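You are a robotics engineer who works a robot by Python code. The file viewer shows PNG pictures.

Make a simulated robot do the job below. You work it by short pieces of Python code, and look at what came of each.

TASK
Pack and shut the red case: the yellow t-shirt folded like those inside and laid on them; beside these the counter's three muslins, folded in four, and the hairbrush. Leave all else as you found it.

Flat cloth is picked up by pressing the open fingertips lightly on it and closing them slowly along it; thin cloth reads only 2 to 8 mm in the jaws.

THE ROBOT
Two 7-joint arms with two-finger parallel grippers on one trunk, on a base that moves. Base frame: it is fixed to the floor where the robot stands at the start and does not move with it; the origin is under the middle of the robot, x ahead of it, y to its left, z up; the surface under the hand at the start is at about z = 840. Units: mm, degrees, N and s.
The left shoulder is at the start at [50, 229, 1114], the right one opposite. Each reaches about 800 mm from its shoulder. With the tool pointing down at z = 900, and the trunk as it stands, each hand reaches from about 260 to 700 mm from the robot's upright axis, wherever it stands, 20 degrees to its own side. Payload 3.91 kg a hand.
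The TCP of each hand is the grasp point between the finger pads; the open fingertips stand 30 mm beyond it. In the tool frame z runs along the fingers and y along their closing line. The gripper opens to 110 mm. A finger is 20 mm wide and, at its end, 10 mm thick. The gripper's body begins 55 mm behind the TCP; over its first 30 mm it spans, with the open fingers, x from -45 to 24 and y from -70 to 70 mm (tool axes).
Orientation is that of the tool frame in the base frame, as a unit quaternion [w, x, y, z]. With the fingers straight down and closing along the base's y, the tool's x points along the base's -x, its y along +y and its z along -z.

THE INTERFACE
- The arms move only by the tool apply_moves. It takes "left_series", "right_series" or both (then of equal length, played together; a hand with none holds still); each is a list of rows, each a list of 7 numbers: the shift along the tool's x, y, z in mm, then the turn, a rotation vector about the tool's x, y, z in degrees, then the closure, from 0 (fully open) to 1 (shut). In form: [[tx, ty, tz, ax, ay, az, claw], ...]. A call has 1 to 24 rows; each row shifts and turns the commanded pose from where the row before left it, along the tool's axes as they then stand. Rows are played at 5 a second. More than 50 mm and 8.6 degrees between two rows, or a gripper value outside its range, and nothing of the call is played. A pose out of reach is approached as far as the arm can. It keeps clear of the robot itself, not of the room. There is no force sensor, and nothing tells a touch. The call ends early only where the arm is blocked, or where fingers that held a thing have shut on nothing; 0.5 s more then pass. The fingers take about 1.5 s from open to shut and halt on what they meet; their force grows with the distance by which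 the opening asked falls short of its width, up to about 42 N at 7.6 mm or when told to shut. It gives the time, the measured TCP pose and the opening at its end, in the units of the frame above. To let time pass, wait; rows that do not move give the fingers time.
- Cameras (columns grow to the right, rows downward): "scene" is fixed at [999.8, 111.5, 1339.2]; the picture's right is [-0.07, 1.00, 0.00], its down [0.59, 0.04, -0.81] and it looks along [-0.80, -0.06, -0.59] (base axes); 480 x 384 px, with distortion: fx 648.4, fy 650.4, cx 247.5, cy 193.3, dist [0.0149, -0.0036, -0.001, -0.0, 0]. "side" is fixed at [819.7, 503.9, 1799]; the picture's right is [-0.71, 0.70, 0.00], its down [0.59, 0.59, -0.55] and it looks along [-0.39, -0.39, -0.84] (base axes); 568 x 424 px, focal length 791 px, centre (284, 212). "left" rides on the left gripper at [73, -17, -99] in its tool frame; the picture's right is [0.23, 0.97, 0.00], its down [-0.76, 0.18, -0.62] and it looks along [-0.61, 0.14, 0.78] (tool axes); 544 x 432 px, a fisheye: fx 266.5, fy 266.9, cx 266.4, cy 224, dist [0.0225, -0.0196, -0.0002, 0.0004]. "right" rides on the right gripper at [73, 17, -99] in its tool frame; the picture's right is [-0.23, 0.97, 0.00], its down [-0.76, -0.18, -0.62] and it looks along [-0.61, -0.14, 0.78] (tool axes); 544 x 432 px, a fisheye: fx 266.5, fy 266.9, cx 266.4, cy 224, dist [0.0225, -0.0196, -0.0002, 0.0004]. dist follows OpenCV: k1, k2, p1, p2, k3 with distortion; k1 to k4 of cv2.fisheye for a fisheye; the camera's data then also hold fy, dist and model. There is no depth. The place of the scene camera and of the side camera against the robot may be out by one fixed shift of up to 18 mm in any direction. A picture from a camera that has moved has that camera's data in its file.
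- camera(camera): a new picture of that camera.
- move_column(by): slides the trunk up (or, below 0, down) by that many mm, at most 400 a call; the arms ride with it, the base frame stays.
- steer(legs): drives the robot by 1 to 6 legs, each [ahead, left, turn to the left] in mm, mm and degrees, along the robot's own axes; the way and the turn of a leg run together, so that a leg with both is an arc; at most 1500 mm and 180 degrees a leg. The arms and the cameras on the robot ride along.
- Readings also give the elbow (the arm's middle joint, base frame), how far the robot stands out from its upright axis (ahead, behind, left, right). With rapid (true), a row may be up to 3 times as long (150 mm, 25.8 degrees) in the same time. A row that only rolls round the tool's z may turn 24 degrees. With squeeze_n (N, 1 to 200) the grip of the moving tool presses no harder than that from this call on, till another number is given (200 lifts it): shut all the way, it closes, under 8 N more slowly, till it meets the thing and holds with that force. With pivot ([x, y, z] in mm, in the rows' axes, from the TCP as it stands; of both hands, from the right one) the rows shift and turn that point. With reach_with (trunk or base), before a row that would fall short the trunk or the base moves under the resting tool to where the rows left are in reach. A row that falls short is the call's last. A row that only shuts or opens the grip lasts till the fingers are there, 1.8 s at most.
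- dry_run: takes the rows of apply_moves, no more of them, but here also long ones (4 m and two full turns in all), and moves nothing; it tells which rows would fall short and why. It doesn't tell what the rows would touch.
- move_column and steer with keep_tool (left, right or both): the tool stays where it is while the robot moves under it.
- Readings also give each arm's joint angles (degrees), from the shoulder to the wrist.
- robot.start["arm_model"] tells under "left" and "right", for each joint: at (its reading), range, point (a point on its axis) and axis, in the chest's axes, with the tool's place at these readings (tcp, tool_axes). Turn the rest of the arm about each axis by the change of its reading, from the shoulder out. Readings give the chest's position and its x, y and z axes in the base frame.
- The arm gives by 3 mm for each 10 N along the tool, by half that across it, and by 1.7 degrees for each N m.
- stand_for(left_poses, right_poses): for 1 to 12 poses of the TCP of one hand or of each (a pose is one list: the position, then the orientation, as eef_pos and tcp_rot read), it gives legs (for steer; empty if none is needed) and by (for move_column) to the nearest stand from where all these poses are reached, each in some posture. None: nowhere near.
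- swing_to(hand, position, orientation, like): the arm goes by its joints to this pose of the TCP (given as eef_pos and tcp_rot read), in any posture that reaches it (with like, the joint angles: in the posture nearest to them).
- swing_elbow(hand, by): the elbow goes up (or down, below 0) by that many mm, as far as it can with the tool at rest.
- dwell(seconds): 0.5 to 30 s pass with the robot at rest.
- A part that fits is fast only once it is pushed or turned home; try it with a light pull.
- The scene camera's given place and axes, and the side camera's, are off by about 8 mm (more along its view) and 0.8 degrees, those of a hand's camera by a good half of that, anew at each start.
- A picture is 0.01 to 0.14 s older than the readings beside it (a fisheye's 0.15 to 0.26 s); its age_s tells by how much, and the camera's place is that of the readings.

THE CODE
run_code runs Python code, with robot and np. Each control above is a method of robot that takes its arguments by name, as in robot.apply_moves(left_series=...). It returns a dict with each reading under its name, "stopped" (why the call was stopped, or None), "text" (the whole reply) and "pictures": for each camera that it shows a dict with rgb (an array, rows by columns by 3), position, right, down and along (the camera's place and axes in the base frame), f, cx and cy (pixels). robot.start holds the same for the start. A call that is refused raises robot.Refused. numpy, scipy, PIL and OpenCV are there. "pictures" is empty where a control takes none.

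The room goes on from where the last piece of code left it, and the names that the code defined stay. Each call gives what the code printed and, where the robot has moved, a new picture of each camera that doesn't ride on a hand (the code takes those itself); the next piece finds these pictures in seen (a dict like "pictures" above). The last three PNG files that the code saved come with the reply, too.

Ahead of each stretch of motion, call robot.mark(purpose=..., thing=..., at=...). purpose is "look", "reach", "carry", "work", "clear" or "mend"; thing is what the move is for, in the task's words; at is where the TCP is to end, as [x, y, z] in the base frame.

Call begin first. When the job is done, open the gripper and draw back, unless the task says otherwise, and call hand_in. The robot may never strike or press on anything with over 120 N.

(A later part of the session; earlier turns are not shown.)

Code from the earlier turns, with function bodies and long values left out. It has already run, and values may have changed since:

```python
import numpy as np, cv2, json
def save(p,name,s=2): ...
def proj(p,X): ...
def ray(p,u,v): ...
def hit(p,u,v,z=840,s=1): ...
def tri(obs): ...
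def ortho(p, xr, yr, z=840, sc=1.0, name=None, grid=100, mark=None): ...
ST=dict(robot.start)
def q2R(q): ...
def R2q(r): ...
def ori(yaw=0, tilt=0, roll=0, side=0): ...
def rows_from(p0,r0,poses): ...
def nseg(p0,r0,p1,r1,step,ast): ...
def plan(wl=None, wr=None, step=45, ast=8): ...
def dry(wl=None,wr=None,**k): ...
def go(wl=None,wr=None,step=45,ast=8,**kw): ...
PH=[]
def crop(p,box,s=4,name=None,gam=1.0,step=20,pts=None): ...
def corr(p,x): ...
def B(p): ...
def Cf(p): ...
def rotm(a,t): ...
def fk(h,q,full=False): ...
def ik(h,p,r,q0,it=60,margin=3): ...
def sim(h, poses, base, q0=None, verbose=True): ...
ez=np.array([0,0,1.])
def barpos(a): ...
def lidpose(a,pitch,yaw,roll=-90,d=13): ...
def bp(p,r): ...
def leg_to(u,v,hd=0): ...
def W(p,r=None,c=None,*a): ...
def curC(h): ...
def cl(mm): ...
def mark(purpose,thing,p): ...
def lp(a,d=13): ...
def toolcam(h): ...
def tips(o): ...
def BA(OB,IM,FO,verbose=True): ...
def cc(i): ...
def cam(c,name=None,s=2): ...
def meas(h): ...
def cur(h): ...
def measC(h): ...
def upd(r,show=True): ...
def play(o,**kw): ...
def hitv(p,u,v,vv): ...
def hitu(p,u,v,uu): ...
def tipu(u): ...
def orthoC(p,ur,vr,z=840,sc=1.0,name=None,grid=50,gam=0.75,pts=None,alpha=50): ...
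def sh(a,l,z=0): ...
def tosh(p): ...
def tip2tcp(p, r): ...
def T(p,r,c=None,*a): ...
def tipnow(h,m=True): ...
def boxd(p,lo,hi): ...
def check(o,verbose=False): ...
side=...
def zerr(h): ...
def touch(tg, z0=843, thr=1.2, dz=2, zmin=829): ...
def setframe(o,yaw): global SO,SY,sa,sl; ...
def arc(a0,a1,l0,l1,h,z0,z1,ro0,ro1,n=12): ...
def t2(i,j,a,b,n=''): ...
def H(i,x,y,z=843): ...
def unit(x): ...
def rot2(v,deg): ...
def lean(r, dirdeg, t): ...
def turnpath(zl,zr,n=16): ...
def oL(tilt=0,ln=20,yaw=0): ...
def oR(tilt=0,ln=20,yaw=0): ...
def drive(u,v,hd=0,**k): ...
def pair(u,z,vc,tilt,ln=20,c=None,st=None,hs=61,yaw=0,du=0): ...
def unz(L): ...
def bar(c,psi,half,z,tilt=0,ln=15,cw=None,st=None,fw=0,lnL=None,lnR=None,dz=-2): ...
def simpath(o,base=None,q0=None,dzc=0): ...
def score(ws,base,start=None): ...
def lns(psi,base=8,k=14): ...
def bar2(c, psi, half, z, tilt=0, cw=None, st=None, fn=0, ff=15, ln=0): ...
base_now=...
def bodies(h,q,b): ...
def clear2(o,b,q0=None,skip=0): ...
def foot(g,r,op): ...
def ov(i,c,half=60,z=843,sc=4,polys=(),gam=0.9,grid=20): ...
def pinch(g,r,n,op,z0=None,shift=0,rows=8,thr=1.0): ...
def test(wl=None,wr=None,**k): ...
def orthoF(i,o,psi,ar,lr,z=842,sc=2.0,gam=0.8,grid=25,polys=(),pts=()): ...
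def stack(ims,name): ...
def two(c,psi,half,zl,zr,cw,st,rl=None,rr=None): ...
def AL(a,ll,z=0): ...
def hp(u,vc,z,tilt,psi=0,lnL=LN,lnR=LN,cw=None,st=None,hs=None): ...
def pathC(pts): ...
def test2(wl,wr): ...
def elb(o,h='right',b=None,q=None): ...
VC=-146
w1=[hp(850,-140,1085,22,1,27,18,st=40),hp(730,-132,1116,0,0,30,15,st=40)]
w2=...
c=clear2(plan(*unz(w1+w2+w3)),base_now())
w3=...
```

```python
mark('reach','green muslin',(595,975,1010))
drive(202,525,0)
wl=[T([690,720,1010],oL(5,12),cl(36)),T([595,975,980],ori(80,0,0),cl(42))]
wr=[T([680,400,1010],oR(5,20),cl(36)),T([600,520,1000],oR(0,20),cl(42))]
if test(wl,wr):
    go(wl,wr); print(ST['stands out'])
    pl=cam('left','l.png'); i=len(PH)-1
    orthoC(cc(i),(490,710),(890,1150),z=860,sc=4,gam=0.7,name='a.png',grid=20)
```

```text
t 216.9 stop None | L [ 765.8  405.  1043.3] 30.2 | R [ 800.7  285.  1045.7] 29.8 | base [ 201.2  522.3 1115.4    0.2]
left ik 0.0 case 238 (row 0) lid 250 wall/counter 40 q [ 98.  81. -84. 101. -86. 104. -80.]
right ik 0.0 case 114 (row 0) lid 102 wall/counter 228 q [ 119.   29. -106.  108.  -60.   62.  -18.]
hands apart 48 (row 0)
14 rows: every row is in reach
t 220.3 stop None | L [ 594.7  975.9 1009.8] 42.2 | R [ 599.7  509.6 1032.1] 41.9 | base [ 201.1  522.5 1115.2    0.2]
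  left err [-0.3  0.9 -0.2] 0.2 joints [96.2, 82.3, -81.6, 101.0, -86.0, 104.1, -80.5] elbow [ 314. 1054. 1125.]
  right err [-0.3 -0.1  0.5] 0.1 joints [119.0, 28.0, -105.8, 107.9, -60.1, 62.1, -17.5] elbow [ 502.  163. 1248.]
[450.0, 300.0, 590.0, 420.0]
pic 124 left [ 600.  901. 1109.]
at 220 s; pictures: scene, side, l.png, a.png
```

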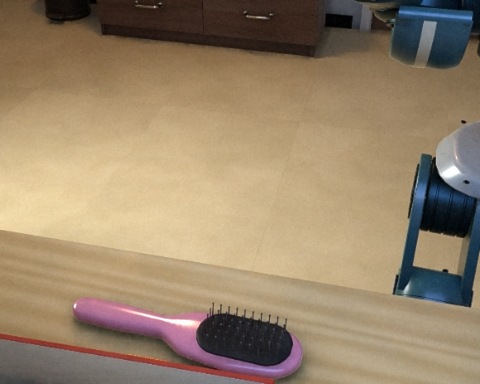

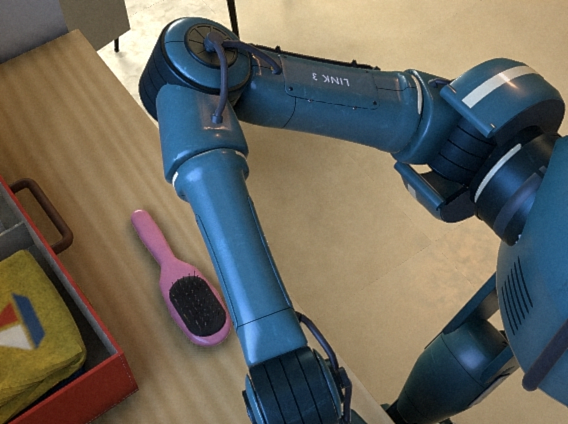

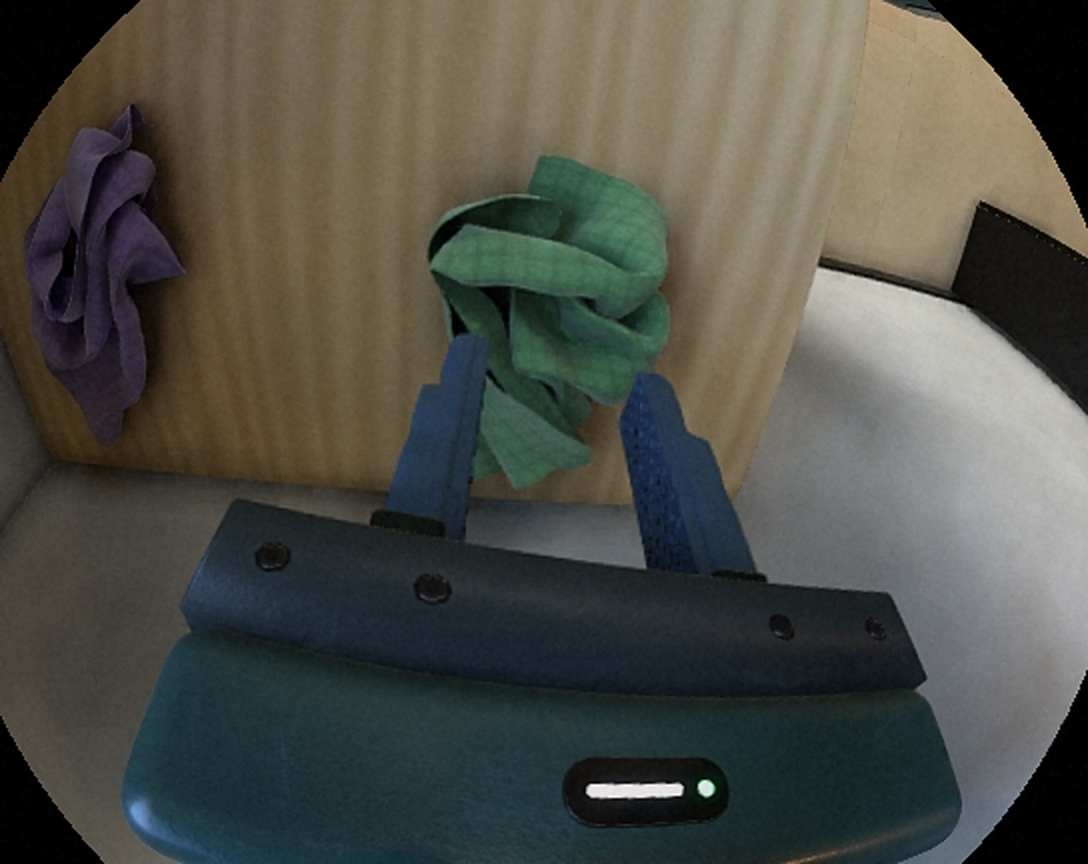

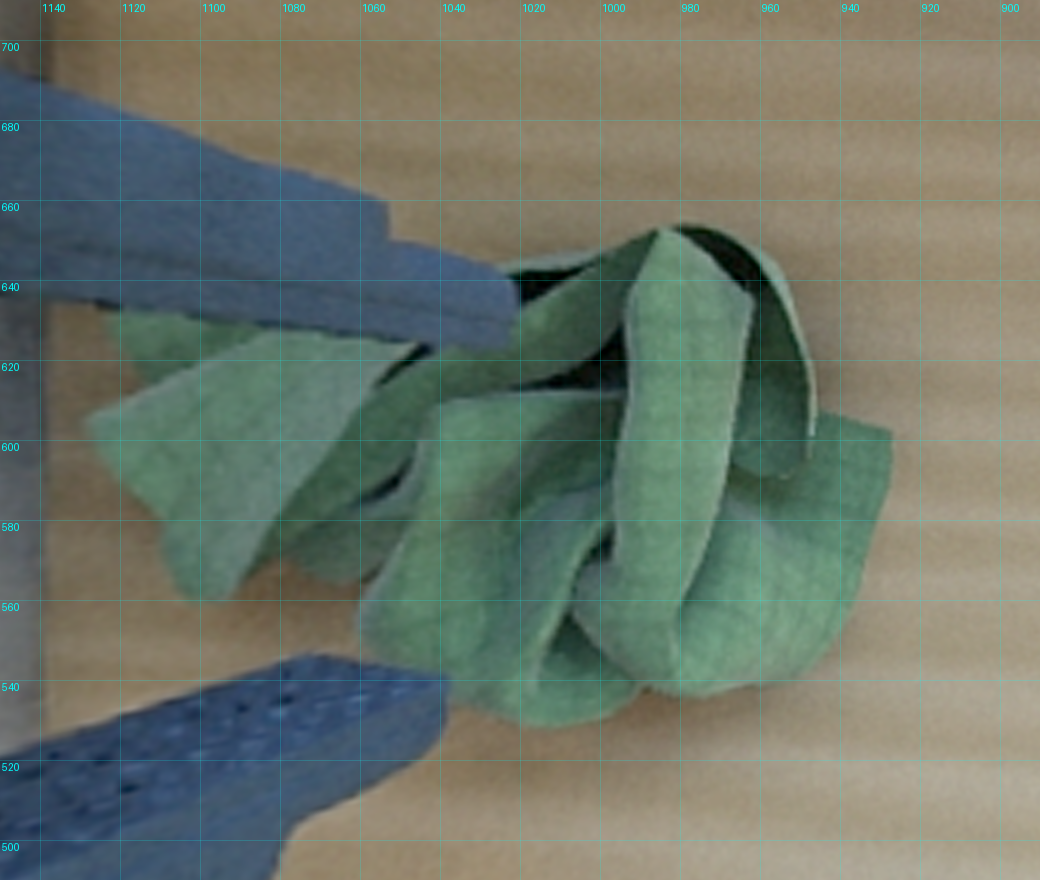

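```python
def tn(obs,n=''):
    X,e=tri([(cc(i),x,y) for i,x,y in obs]); X=Cf(X); print(n,X.round(1),np.round(e,1)); return X
G1=tn([(124,270,77.5),(90,356.5,156),(100,461,99.5),(92,195,231)],'G1')
G2=tn([(124,256,184),(90,404.5,214.5),(100,484.5,158.5)],'G2')
tn([(124,257.5,244),(90,432,228),(100,494.5,184.5)],'wall tip'); tn([(124,295.5,229),(90,443,205),(100,508,168)],'wall near tip')
tn([(124,215,133),(90,363,214),(100,457.5,147)],'band far end'); tn([(124,278,99),(90,372,166),(100,472,113)],'wall end')
side([crop(cc(124),(205,65,345,255),5,gam=0.7),crop(cc(96),(210,235,320,290),3,gam=0.7)],'a.png')
ims=[]
for k in (22,38,58):
    q=proj(cc(k),B([590,1010,860])[None])[0]; print(k,q); x,y=int(q[0]),int(q[1])
    ims.append(crop(cc(k),(max(0,x-45),max(0,y-45),x+45,y+45),4,gam=0.7))
side(ims,'b.png')
crop(cc(124),(5,45,105,230),5,'c.png',gam=0.55)
```

```text
G1 [604.5 930.5 837.5] [3.  2.4 2.1 2. ]
G2 [ 611.  1020.2  896.8] [1.9 0.7 2.1]
wall tip [ 606.4 1114.2  877. ] [1.9 0.4 1.8]
wall near tip [ 565.3 1089.7  872.9] [3.8 1.1 3.3]
band far end [649.4 973.2 893.1] [2.9 0.8 2.7]
wall end [597.1 947.2 861.3] [3.8 1.5 3.7]
22 [516.13412683 135.89545474]
38 [519.92165675 165.05279942]
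58 [366.4436643  289.67140843]
at 220 s; pictures: a.png, b.png, c.png
```

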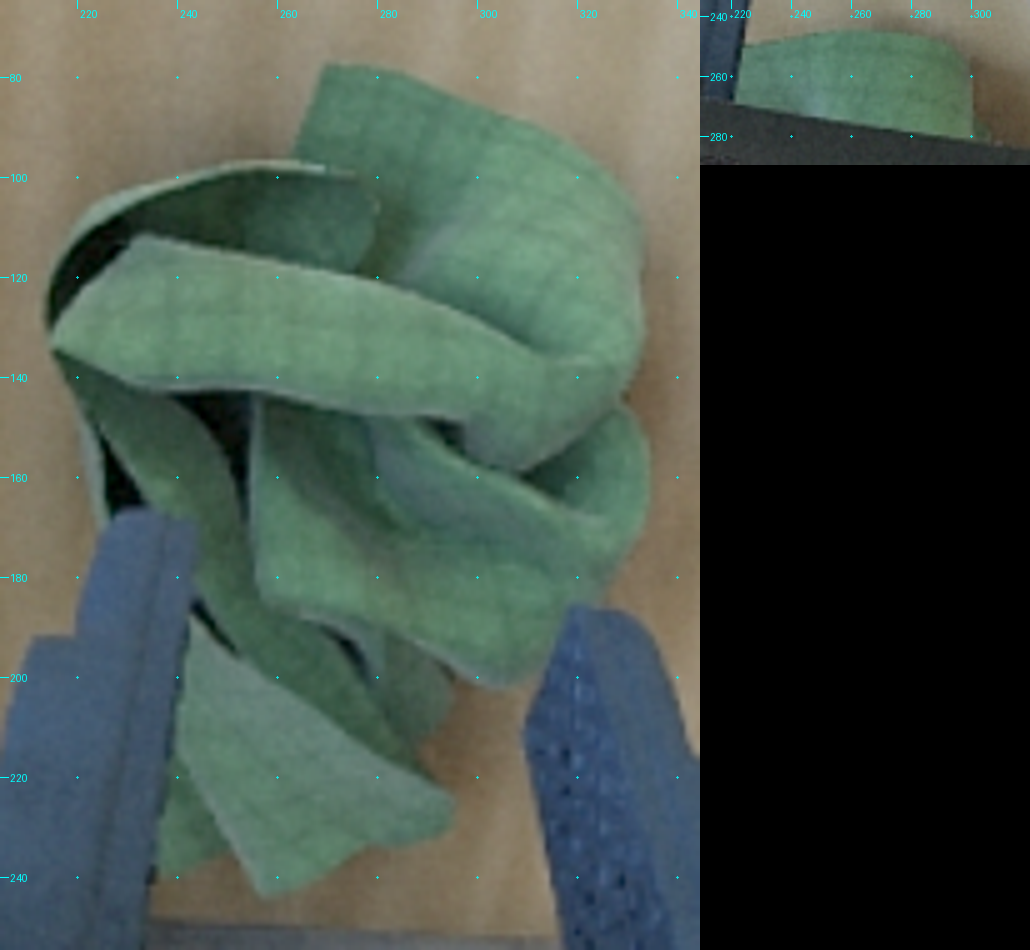

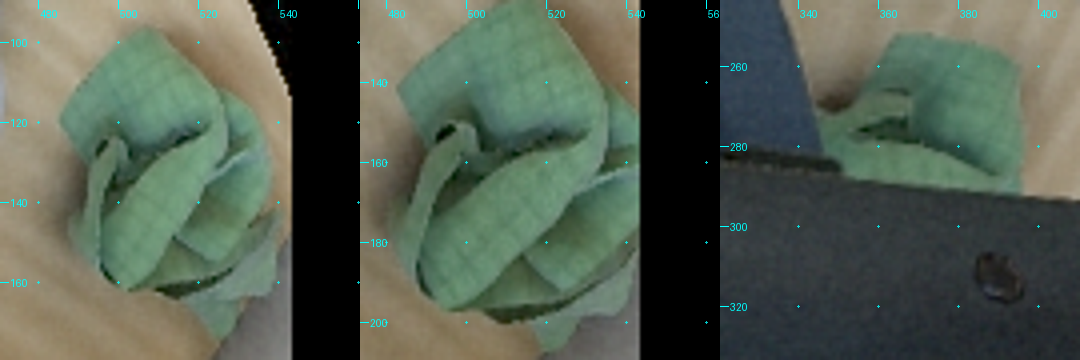

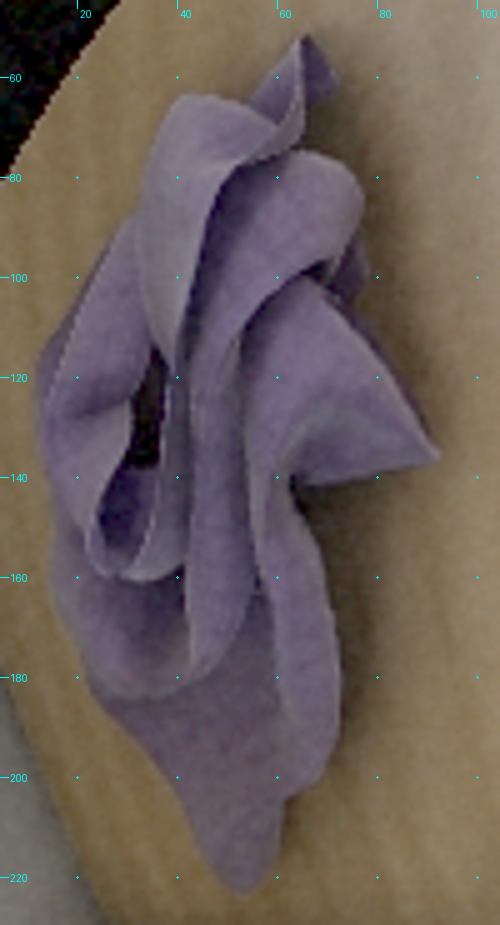

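```python
nG=unit(np.array([-44,9,0.])); gG=np.array([604,937.5,0])+(7+20)*nG; rG=ori(78.4)
mark('reach','green muslin',gG+ez*871)
wl=[T(gG+ez*895,rG,cl(40))]
if test(wl,None):
    go(wl,None); pl=cam('left','l.png'); i=len(PH)-1
    ov(i,gG,70,sc=6,polys=foot(gG,rG,40),gam=0.7).save('a.png')
```

```text
left ik 0.0 case 628 (row 2) lid 723 wall/counter 37 q [ 88.  84. -88. 111. -90.  90. -75.]
hands apart 299 (row 2)
3 rows: every row is in reach
t 221.5 stop None | L [577.5 943.4 924.3] 39.3 | R [ 599.5  509.9 1032. ] 41.9 | base [ 201.1  522.6 1115.5    0.2]
  left err [-0.1  0.5 -0.7] 0.3 joints [86.3, 85.2, -86.4, 111.0, -90.1, 90.1, -75.7] elbow [ 299. 1057. 1114.]
pic 125 left [ 581.  869. 1023.]
at 222 s; pictures: scene, side, l.png, a.png
```

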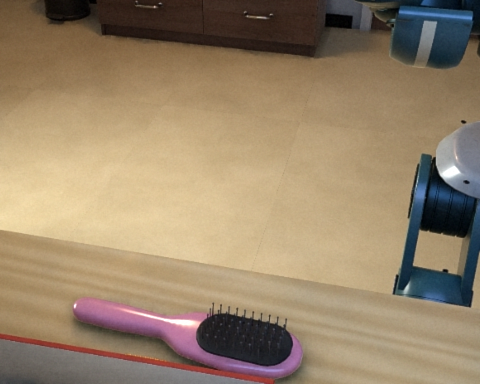

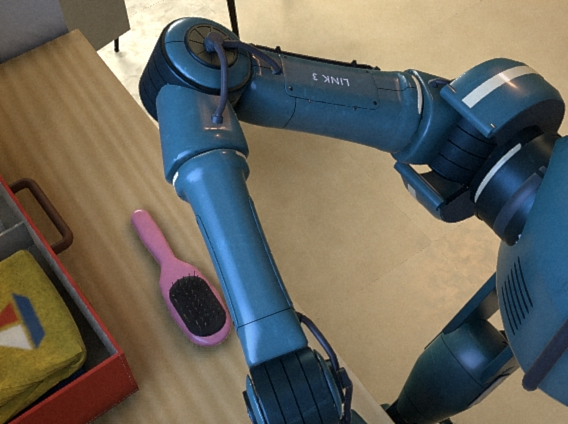

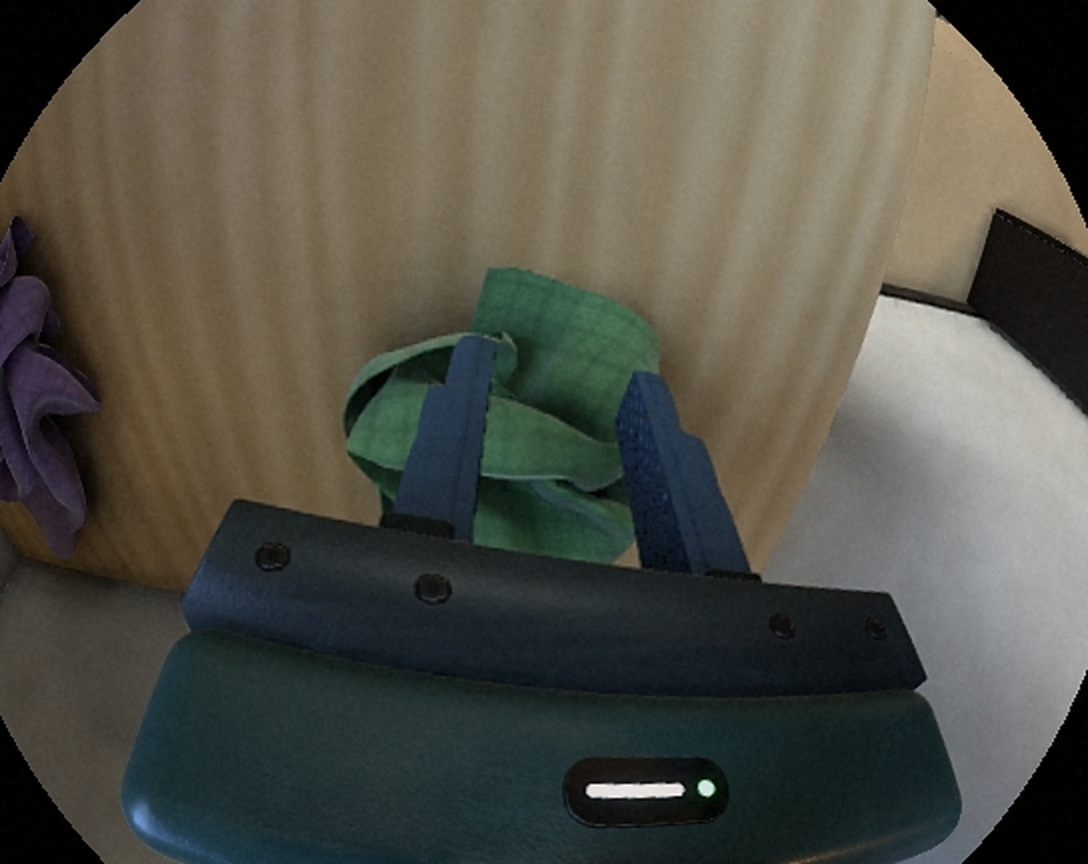

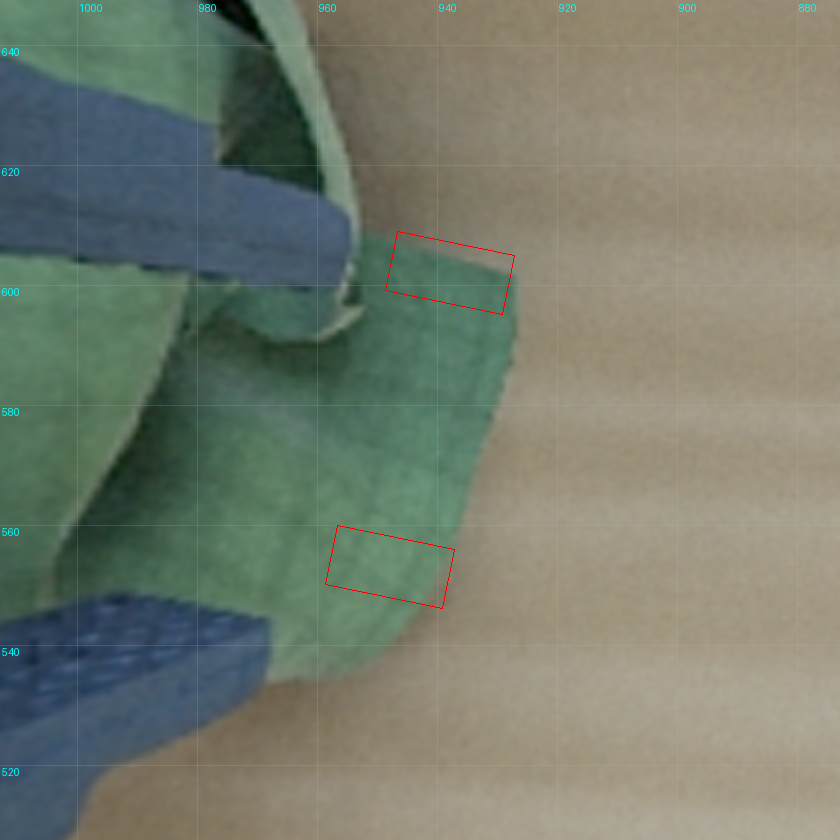

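```python
gG=np.array([602,933.5,0])+(10+20)*nG
go([T(gG+np.array([0,-8,866]),rG,cl(40),16)],None)
zt=pinch({'left':gG},{'left':rG},{'left':nG},{'left':40},z0={'left':839},shift=14,rows=8)
pl=cam('left','l.png')
```

```text
t 222.3 stop None | L [572.4 932.  895.6] 39.3 | R [ 599.5  509.9 1032.1] 41.9 | base [ 201.1  522.6 1115.5    0.2]
  left err [-0.2  0.5 -0.4] 0.2 joints [83.0, 85.0, -88.2, 113.1, -92.4, 85.5, -73.4] elbow [ 300. 1057. 1110.]
left cmd 839 give 2.2 tip [572.7 939.8 840.7] | 
t 225.1 stop None | L [560.5 942.5 871. ] 2.0 | R [ 599.3  509.7 1032.1] 41.9 | base [ 201.1  522.6 1115.5    0.2]
  left err [1.7 0.2 2. ] 0.3 joints [79.6, 87.4, -89.7, 113.6, -94.3, 80.8, -75.1] elbow [ 287. 1058. 1109.]
pic 126 left [563. 868. 970.]
at 225 s; pictures: scene, side, l.png
```

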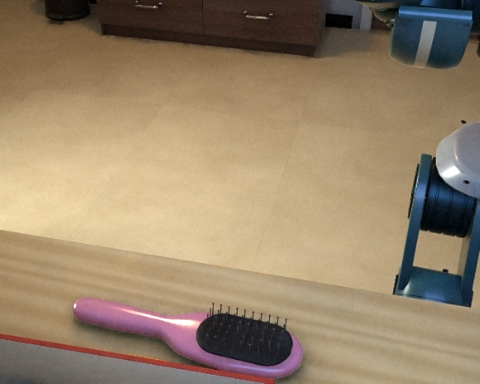

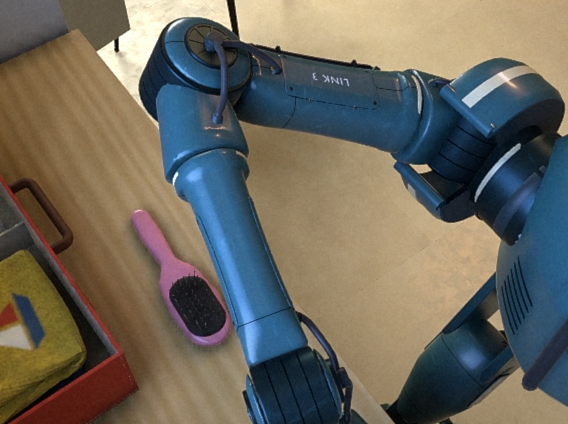

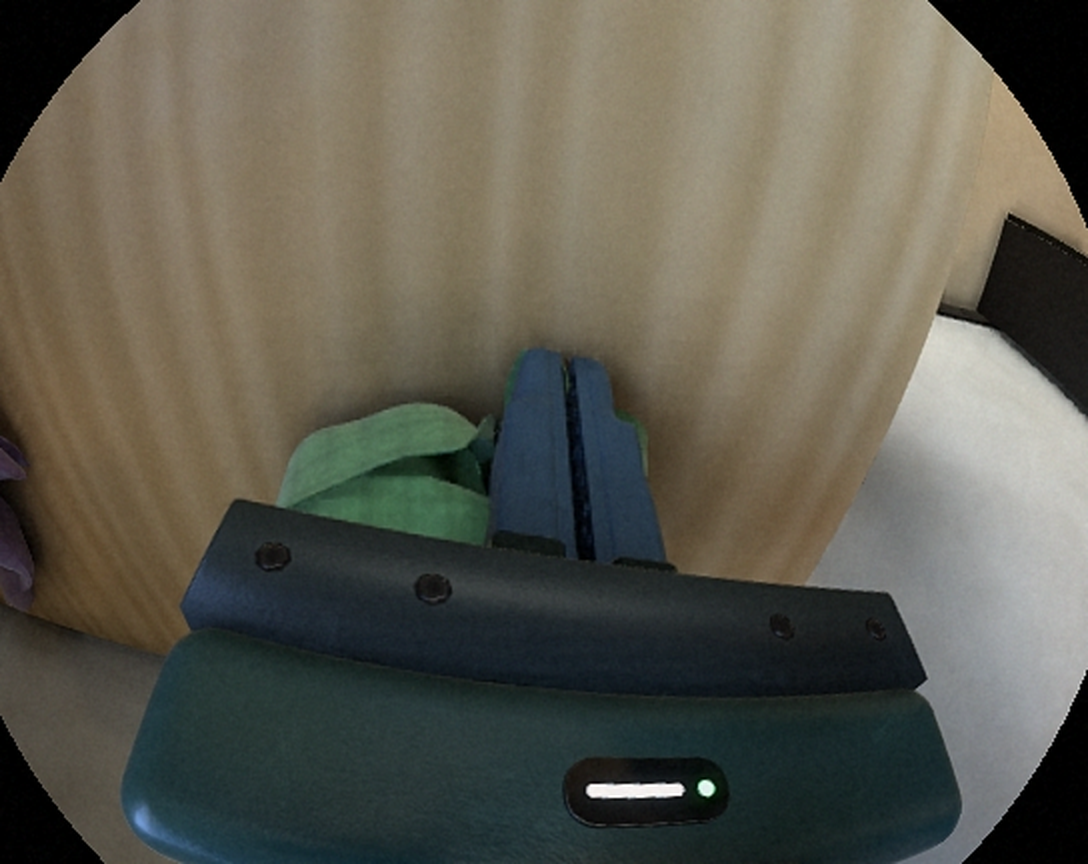

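```python
t0=tipnow('left',False)
wl=[T([t0[0]+8,t0[1],950],ori(85),1.0,30),T([595,900,1130],lean(ori(120),0,15),1.0,40),T([640,700,1250],lean(ori(170),-10,25),1.0,45),T([660,500,1255],lean(ori(215),-30,28),1.0,45)]
wr=[T([595,490,1000],oR(0,20),cl(42)),T([585,440,1000],oR(0,25),cl(42)),T([570,360,1000],oR(0,32),cl(42)),T([570,320,1000],oR(0,40),cl(42))]
mark('work','green muslin',Cf(wl[-1][0]))
if test(wl,wr):
    go(wl,wr); pl=cam('left','l.png'); pr=cam('right','r.png')
```

```text
left ik 0.1 case 455 (row 21) lid 387 wall/counter 35 q [132.  13. -83.  75. -70.  92. 103.]
right ik 0.3 case 89 (row 21) lid 319 wall/counter 203 q [ 115.   77. -106.  119.  -50.   69.  -53.]
hands apart 234 (row 21)
22 rows: every row is in reach
t 230.0 stop None | L [ 647.3  507.9 1288.1] 2.0 | R [ 570.1  301.3 1029.2] 41.9 | base [ 201.1  522.5 1115.6    0.2]
  left err [-0.5  0.8  0.4] 0.2 joints [134.3, 14.3, -85.9, 76.1, -67.7, 90.6, 103.0] elbow [ 471.  807. 1330.]
  right err [ 0.1  0.6 -0.2] 0.1 joints [112.7, 77.1, -103.6, 119.4, -50.6, 68.7, -52.6] elbow [ 335.   -7. 1145.]
pic 127 left [ 657.  588. 1383.]
pic 128 right [ 587.  294. 1152.]
at 232 s; pictures: scene, side, l.png, r.png
```

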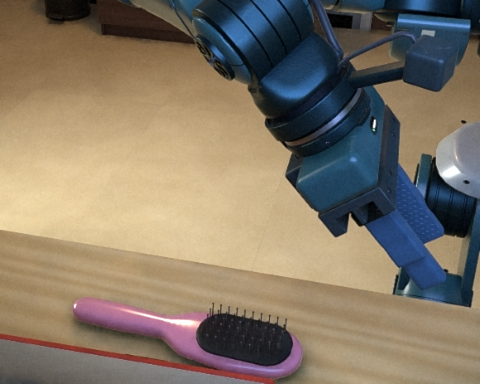

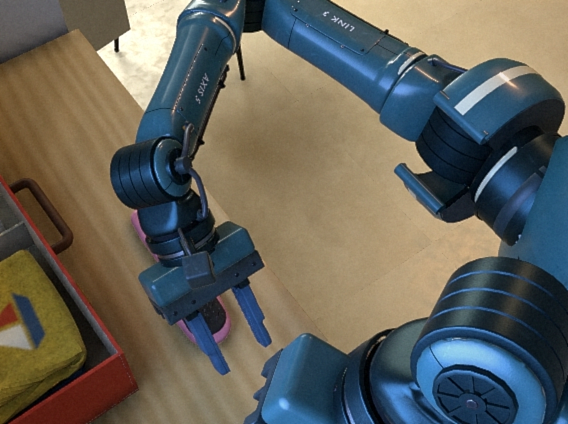

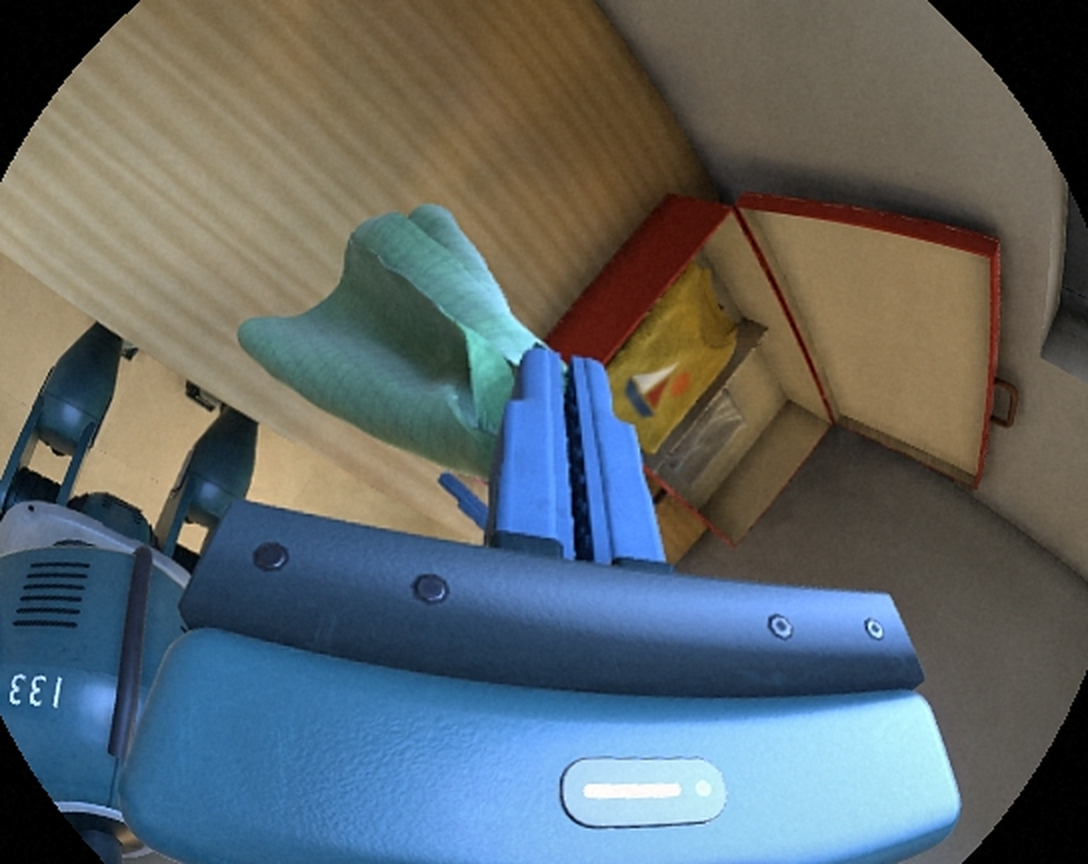

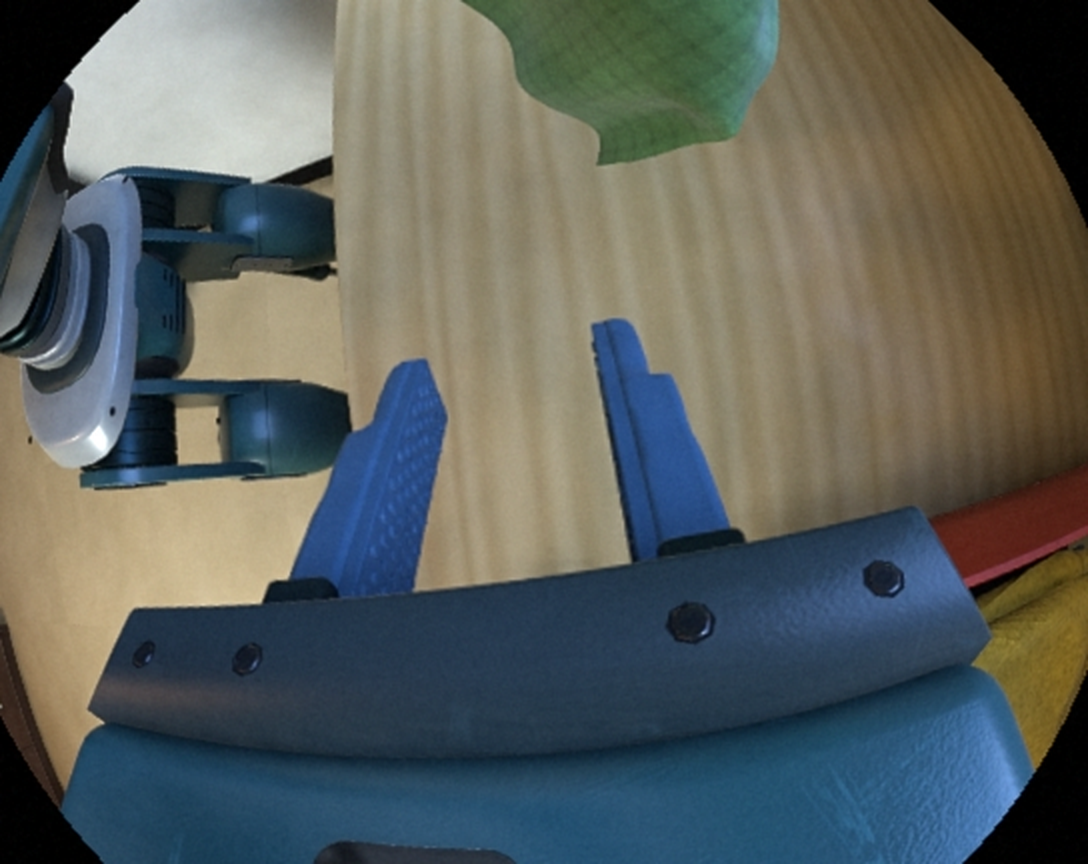

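```python
crop(cc(127),(105,90,305,250),5,'a.png',gam=0.9)
side([orthoC(cc(127),(520,780),(380,640),z=z,sc=2,gam=0.9,grid=40,pts=[tipnow('left')]) for z in (980,1100)],'b.png')
crop(cc(128),(215,0,405,100),5,'c.png',gam=0.8)
for z in (850,870,890): print(H(128,598,165,z).round(),H(128,737,137,z).round())
```

```text
[619. 471. 850.] [711. 478. 850.]
[617. 459. 870.] [703. 466. 870.]
[615. 446. 890.] [694. 453. 890.]
at 232 s; pictures: a.png, b.png, c.png
```

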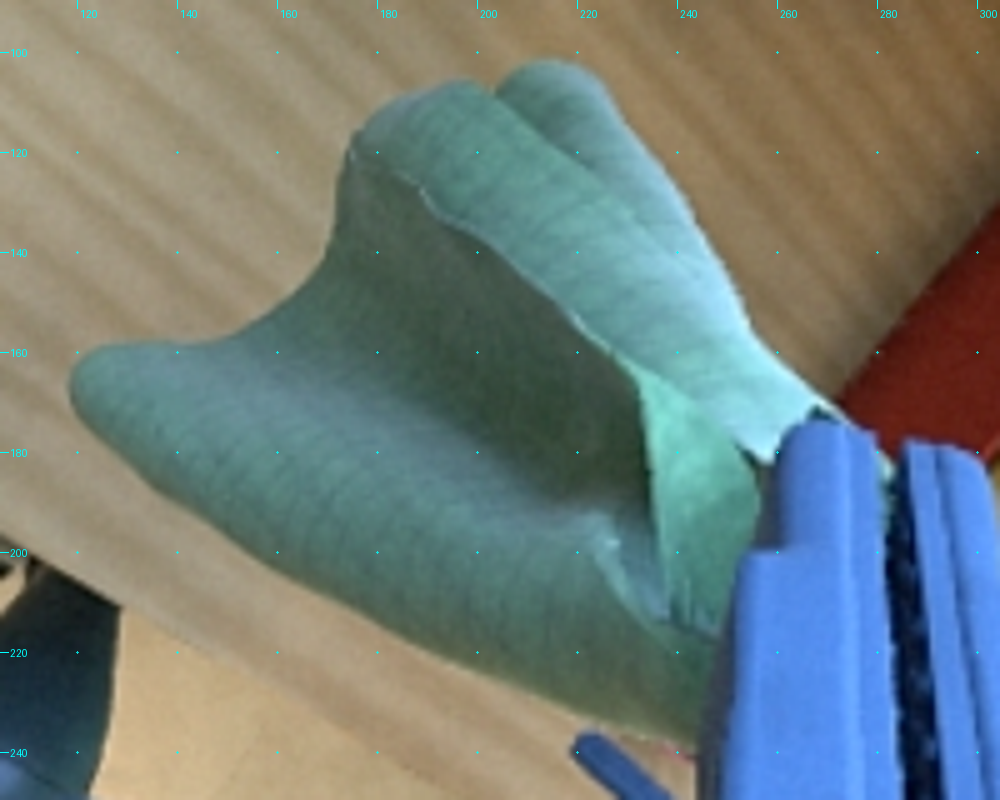

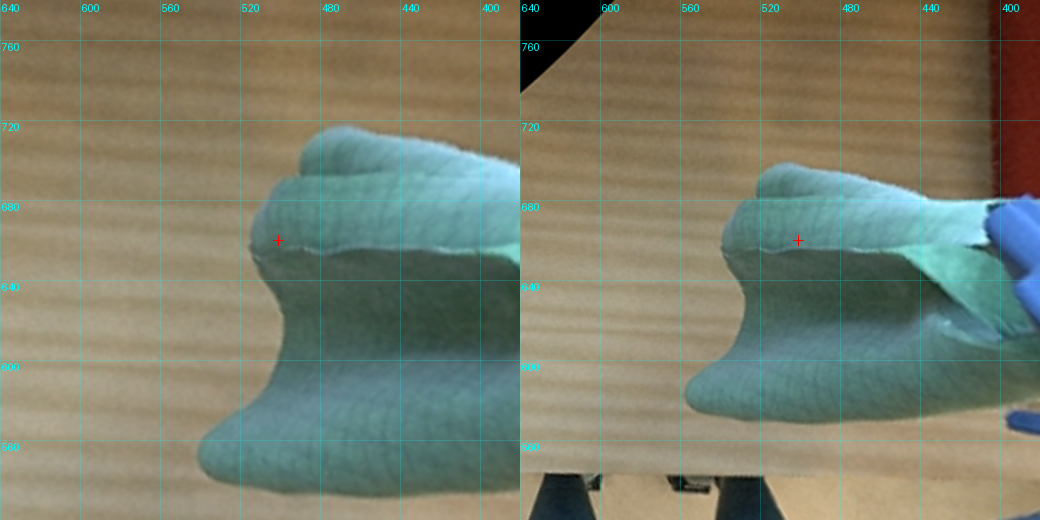

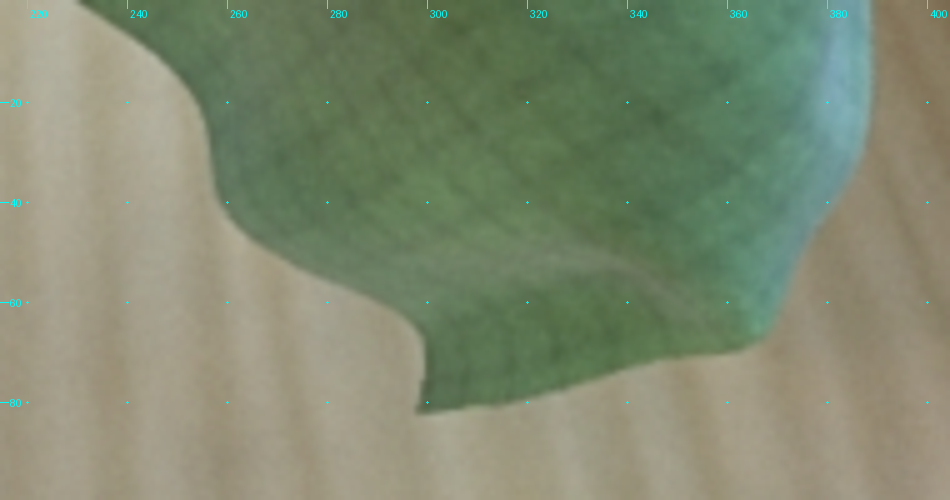

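```python
wl=[T([664,540,1215],lean(ori(218),-30,25),1.0,30),T([675,720,1030],lean(ori(222),-40,15),1.0,35),T([680,890,885],lean(ori(225),-80,10),1.0,35)]
wr=[T([572,330,1000],oR(0,38),cl(42)),T([590,430,1000],oR(0,28),cl(42)),T([630,560,985],oR(0,20),cl(42))]
mark('work','green muslin',Cf(wl[-1][0]))
if test(wl,wr):
    go(wl,wr); pl=cam('left','l.png'); pr=cam('right','r.png'); i=len(PH)-2
    side([orthoC(cc(k),(500,820),(440,920),z=850,sc=1.5,gam=0.8).rotate(0) for k in (i,i+1)],'a.png')
```

```text
left ik 0.0 case 430 (row 4) lid 393 wall/counter 68 q [ 101.   66. -107.   90.  -77.   78.   67.]
right ik 0.1 case 90 (row 0) lid 312 wall/counter 204 q [ 114.   20. -105.   98.  -62.   62.  -19.]
hands apart 192 (row 6)
17 rows: every row is in reach
t 236.4 stop None | L [679.  895.8 916.5] 2.0 | R [ 629.3  550.1 1017.4] 41.9 | base [ 201.1  522.6 1116.2    0.2]
  left err [-0.1  0.7 -0.5] 0.2 joints [100.3, 67.0, -105.9, 90.8, -77.6, 78.2, 66.7] elbow [ 392. 1027. 1136.]
  right err [-0.7  0.3  0.8] 0.3 joints [115.5, 19.4, -106.5, 97.8, -60.2, 60.8, -19.6] elbow [ 524.  207. 1240.]
pic 129 left [ 716.  975. 1004.]
pic 130 right [ 646.  586. 1136.]
at 236 s; pictures: scene, side, l.png, r.png, a.png
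```

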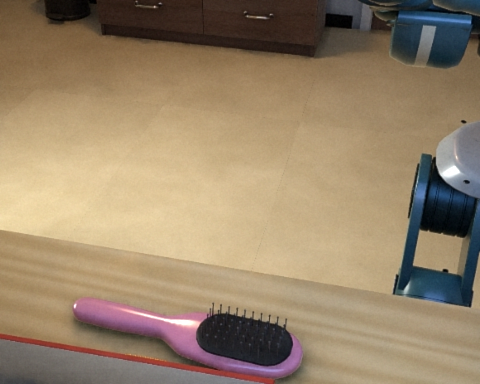

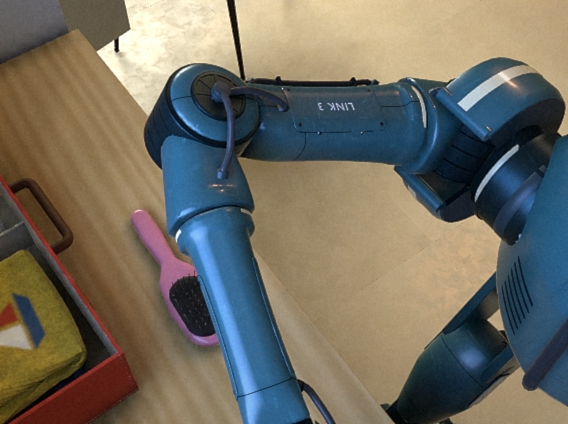

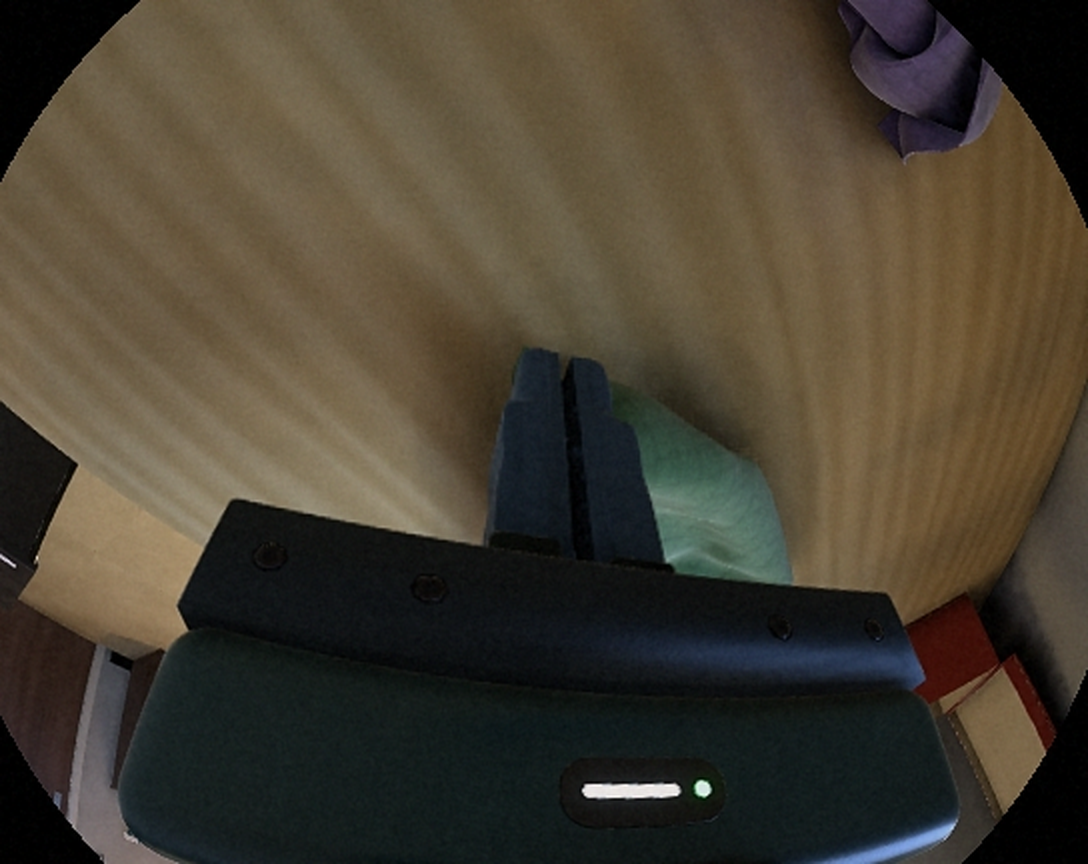

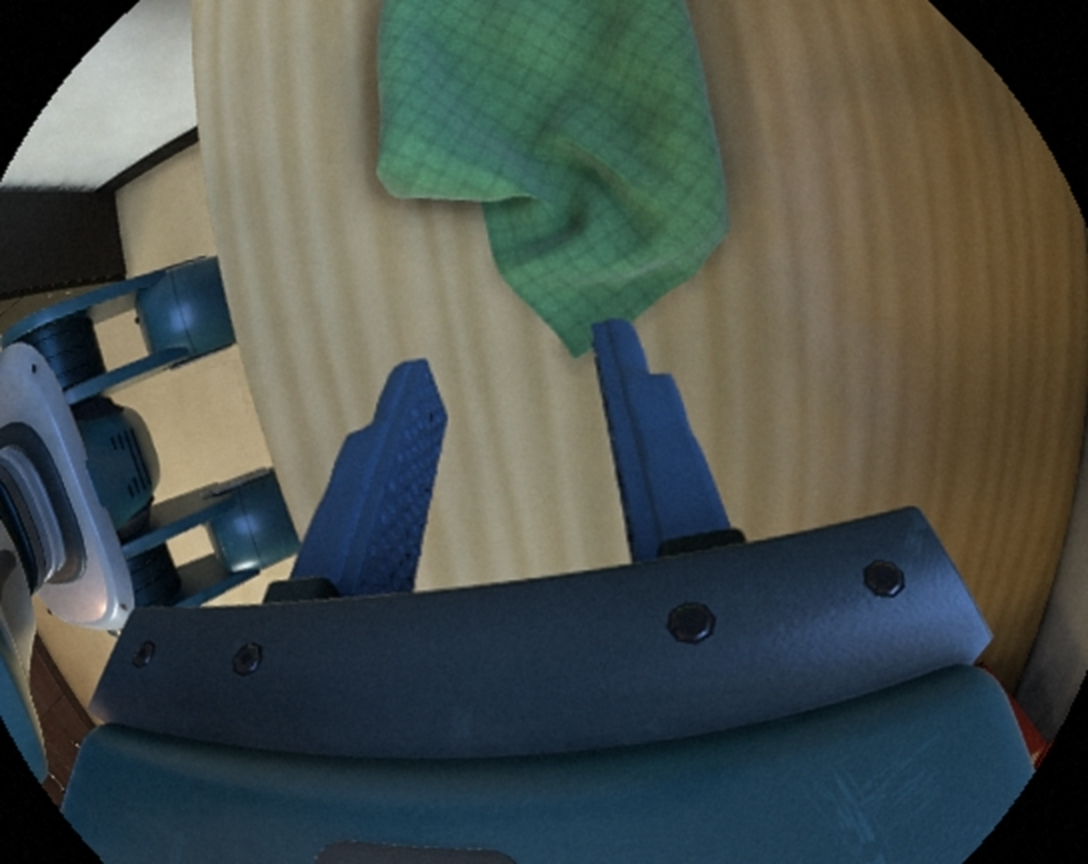

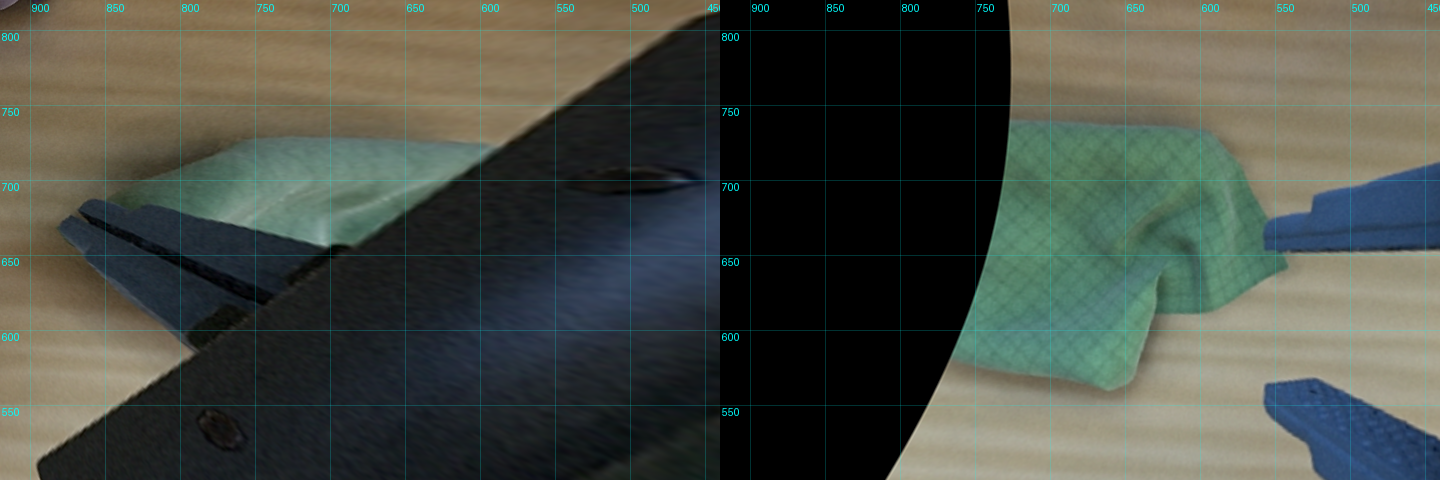

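```python
wl=[T([660,800,1010],lean(ori(230),-60,12),1.0,40),T([600,660,1190],lean(ori(250),-20,22),1.0,45),T([545,600,1245],lean(ori(275),0,25),1.0,30),
    T([570,595,1200],lean(ori(275),0,25),1.0,25),T([720,570,1040],lean(ori(272),0,20),1.0,35),T([875,550,880],lean(ori(262),0,22),1.0,35)]
wr=[T([610,470,995],oR(0,24),cl(42)),T([590,380,1000],oR(0,28),cl(42)),T([580,350,1000],oR(0,30),cl(42)),
    T([580,350,1000],oR(0,30),cl(42)),T([585,400,995],oR(0,28),cl(42)),T([590,520,965],oR(0,20),cl(42))]
mark('mend','green muslin',Cf(wl[-1][0]))
print(clear2(plan(wl,wr),base_now()))
if test(wl,wr):
    go(wl,wr); pl=cam('left','l.png'); pr=cam('right','r.png'); i=len(PH)-2
    side([orthoC(cc(k),(450,900),(420,720),z=850,sc=1.8,gam=0.8) for k in (i,i+1)],'a.png')
```

```text
{'left': {'ik': np.float64(0.1), 'm': [17, 21, 27, 34, 84, 16, 3]}, 'right': {'ik': np.float64(0.1), 'm': [51, 47, 37, 24, 99, 45, 130]}, 'apart': 46}
left ik 0.1 case 269 (row 30) lid 274 wall/counter 67 q [  98.   -2. -119.   45.  -79.   60.  129.]
right ik 0.1 case 108 (row 13) lid 304 wall/counter 193 q [ 117.   29. -109.  112.  -65.   57.  -15.]
hands apart 46 (row 30)
31 rows: every row is in reach
t 244.0 stop None | L [864.4 549.9 912.6] 2.0 | R [590.  510.6 997.1] 41.9 | base [ 201.1  522.6 1116.2    0.2]
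  left err [ 0.7 -0.1  0.6] 0.2 joints [96.1, 0.9, -112.2, 46.5, -86.6, 62.8, 129.9] elbow [ 562.  736. 1142.]
  right err [0.  0.9 0.5] 0.1 joints [116.7, 27.8, -108.7, 111.6, -64.6, 57.4, -14.7] elbow [ 507.  164. 1238.]
pic 131 left [ 822.  625. 1002.]
pic 132 right [ 607.  546. 1115.]
at 244 s; pictures: scene, side, l.png, r.png, a.png
```

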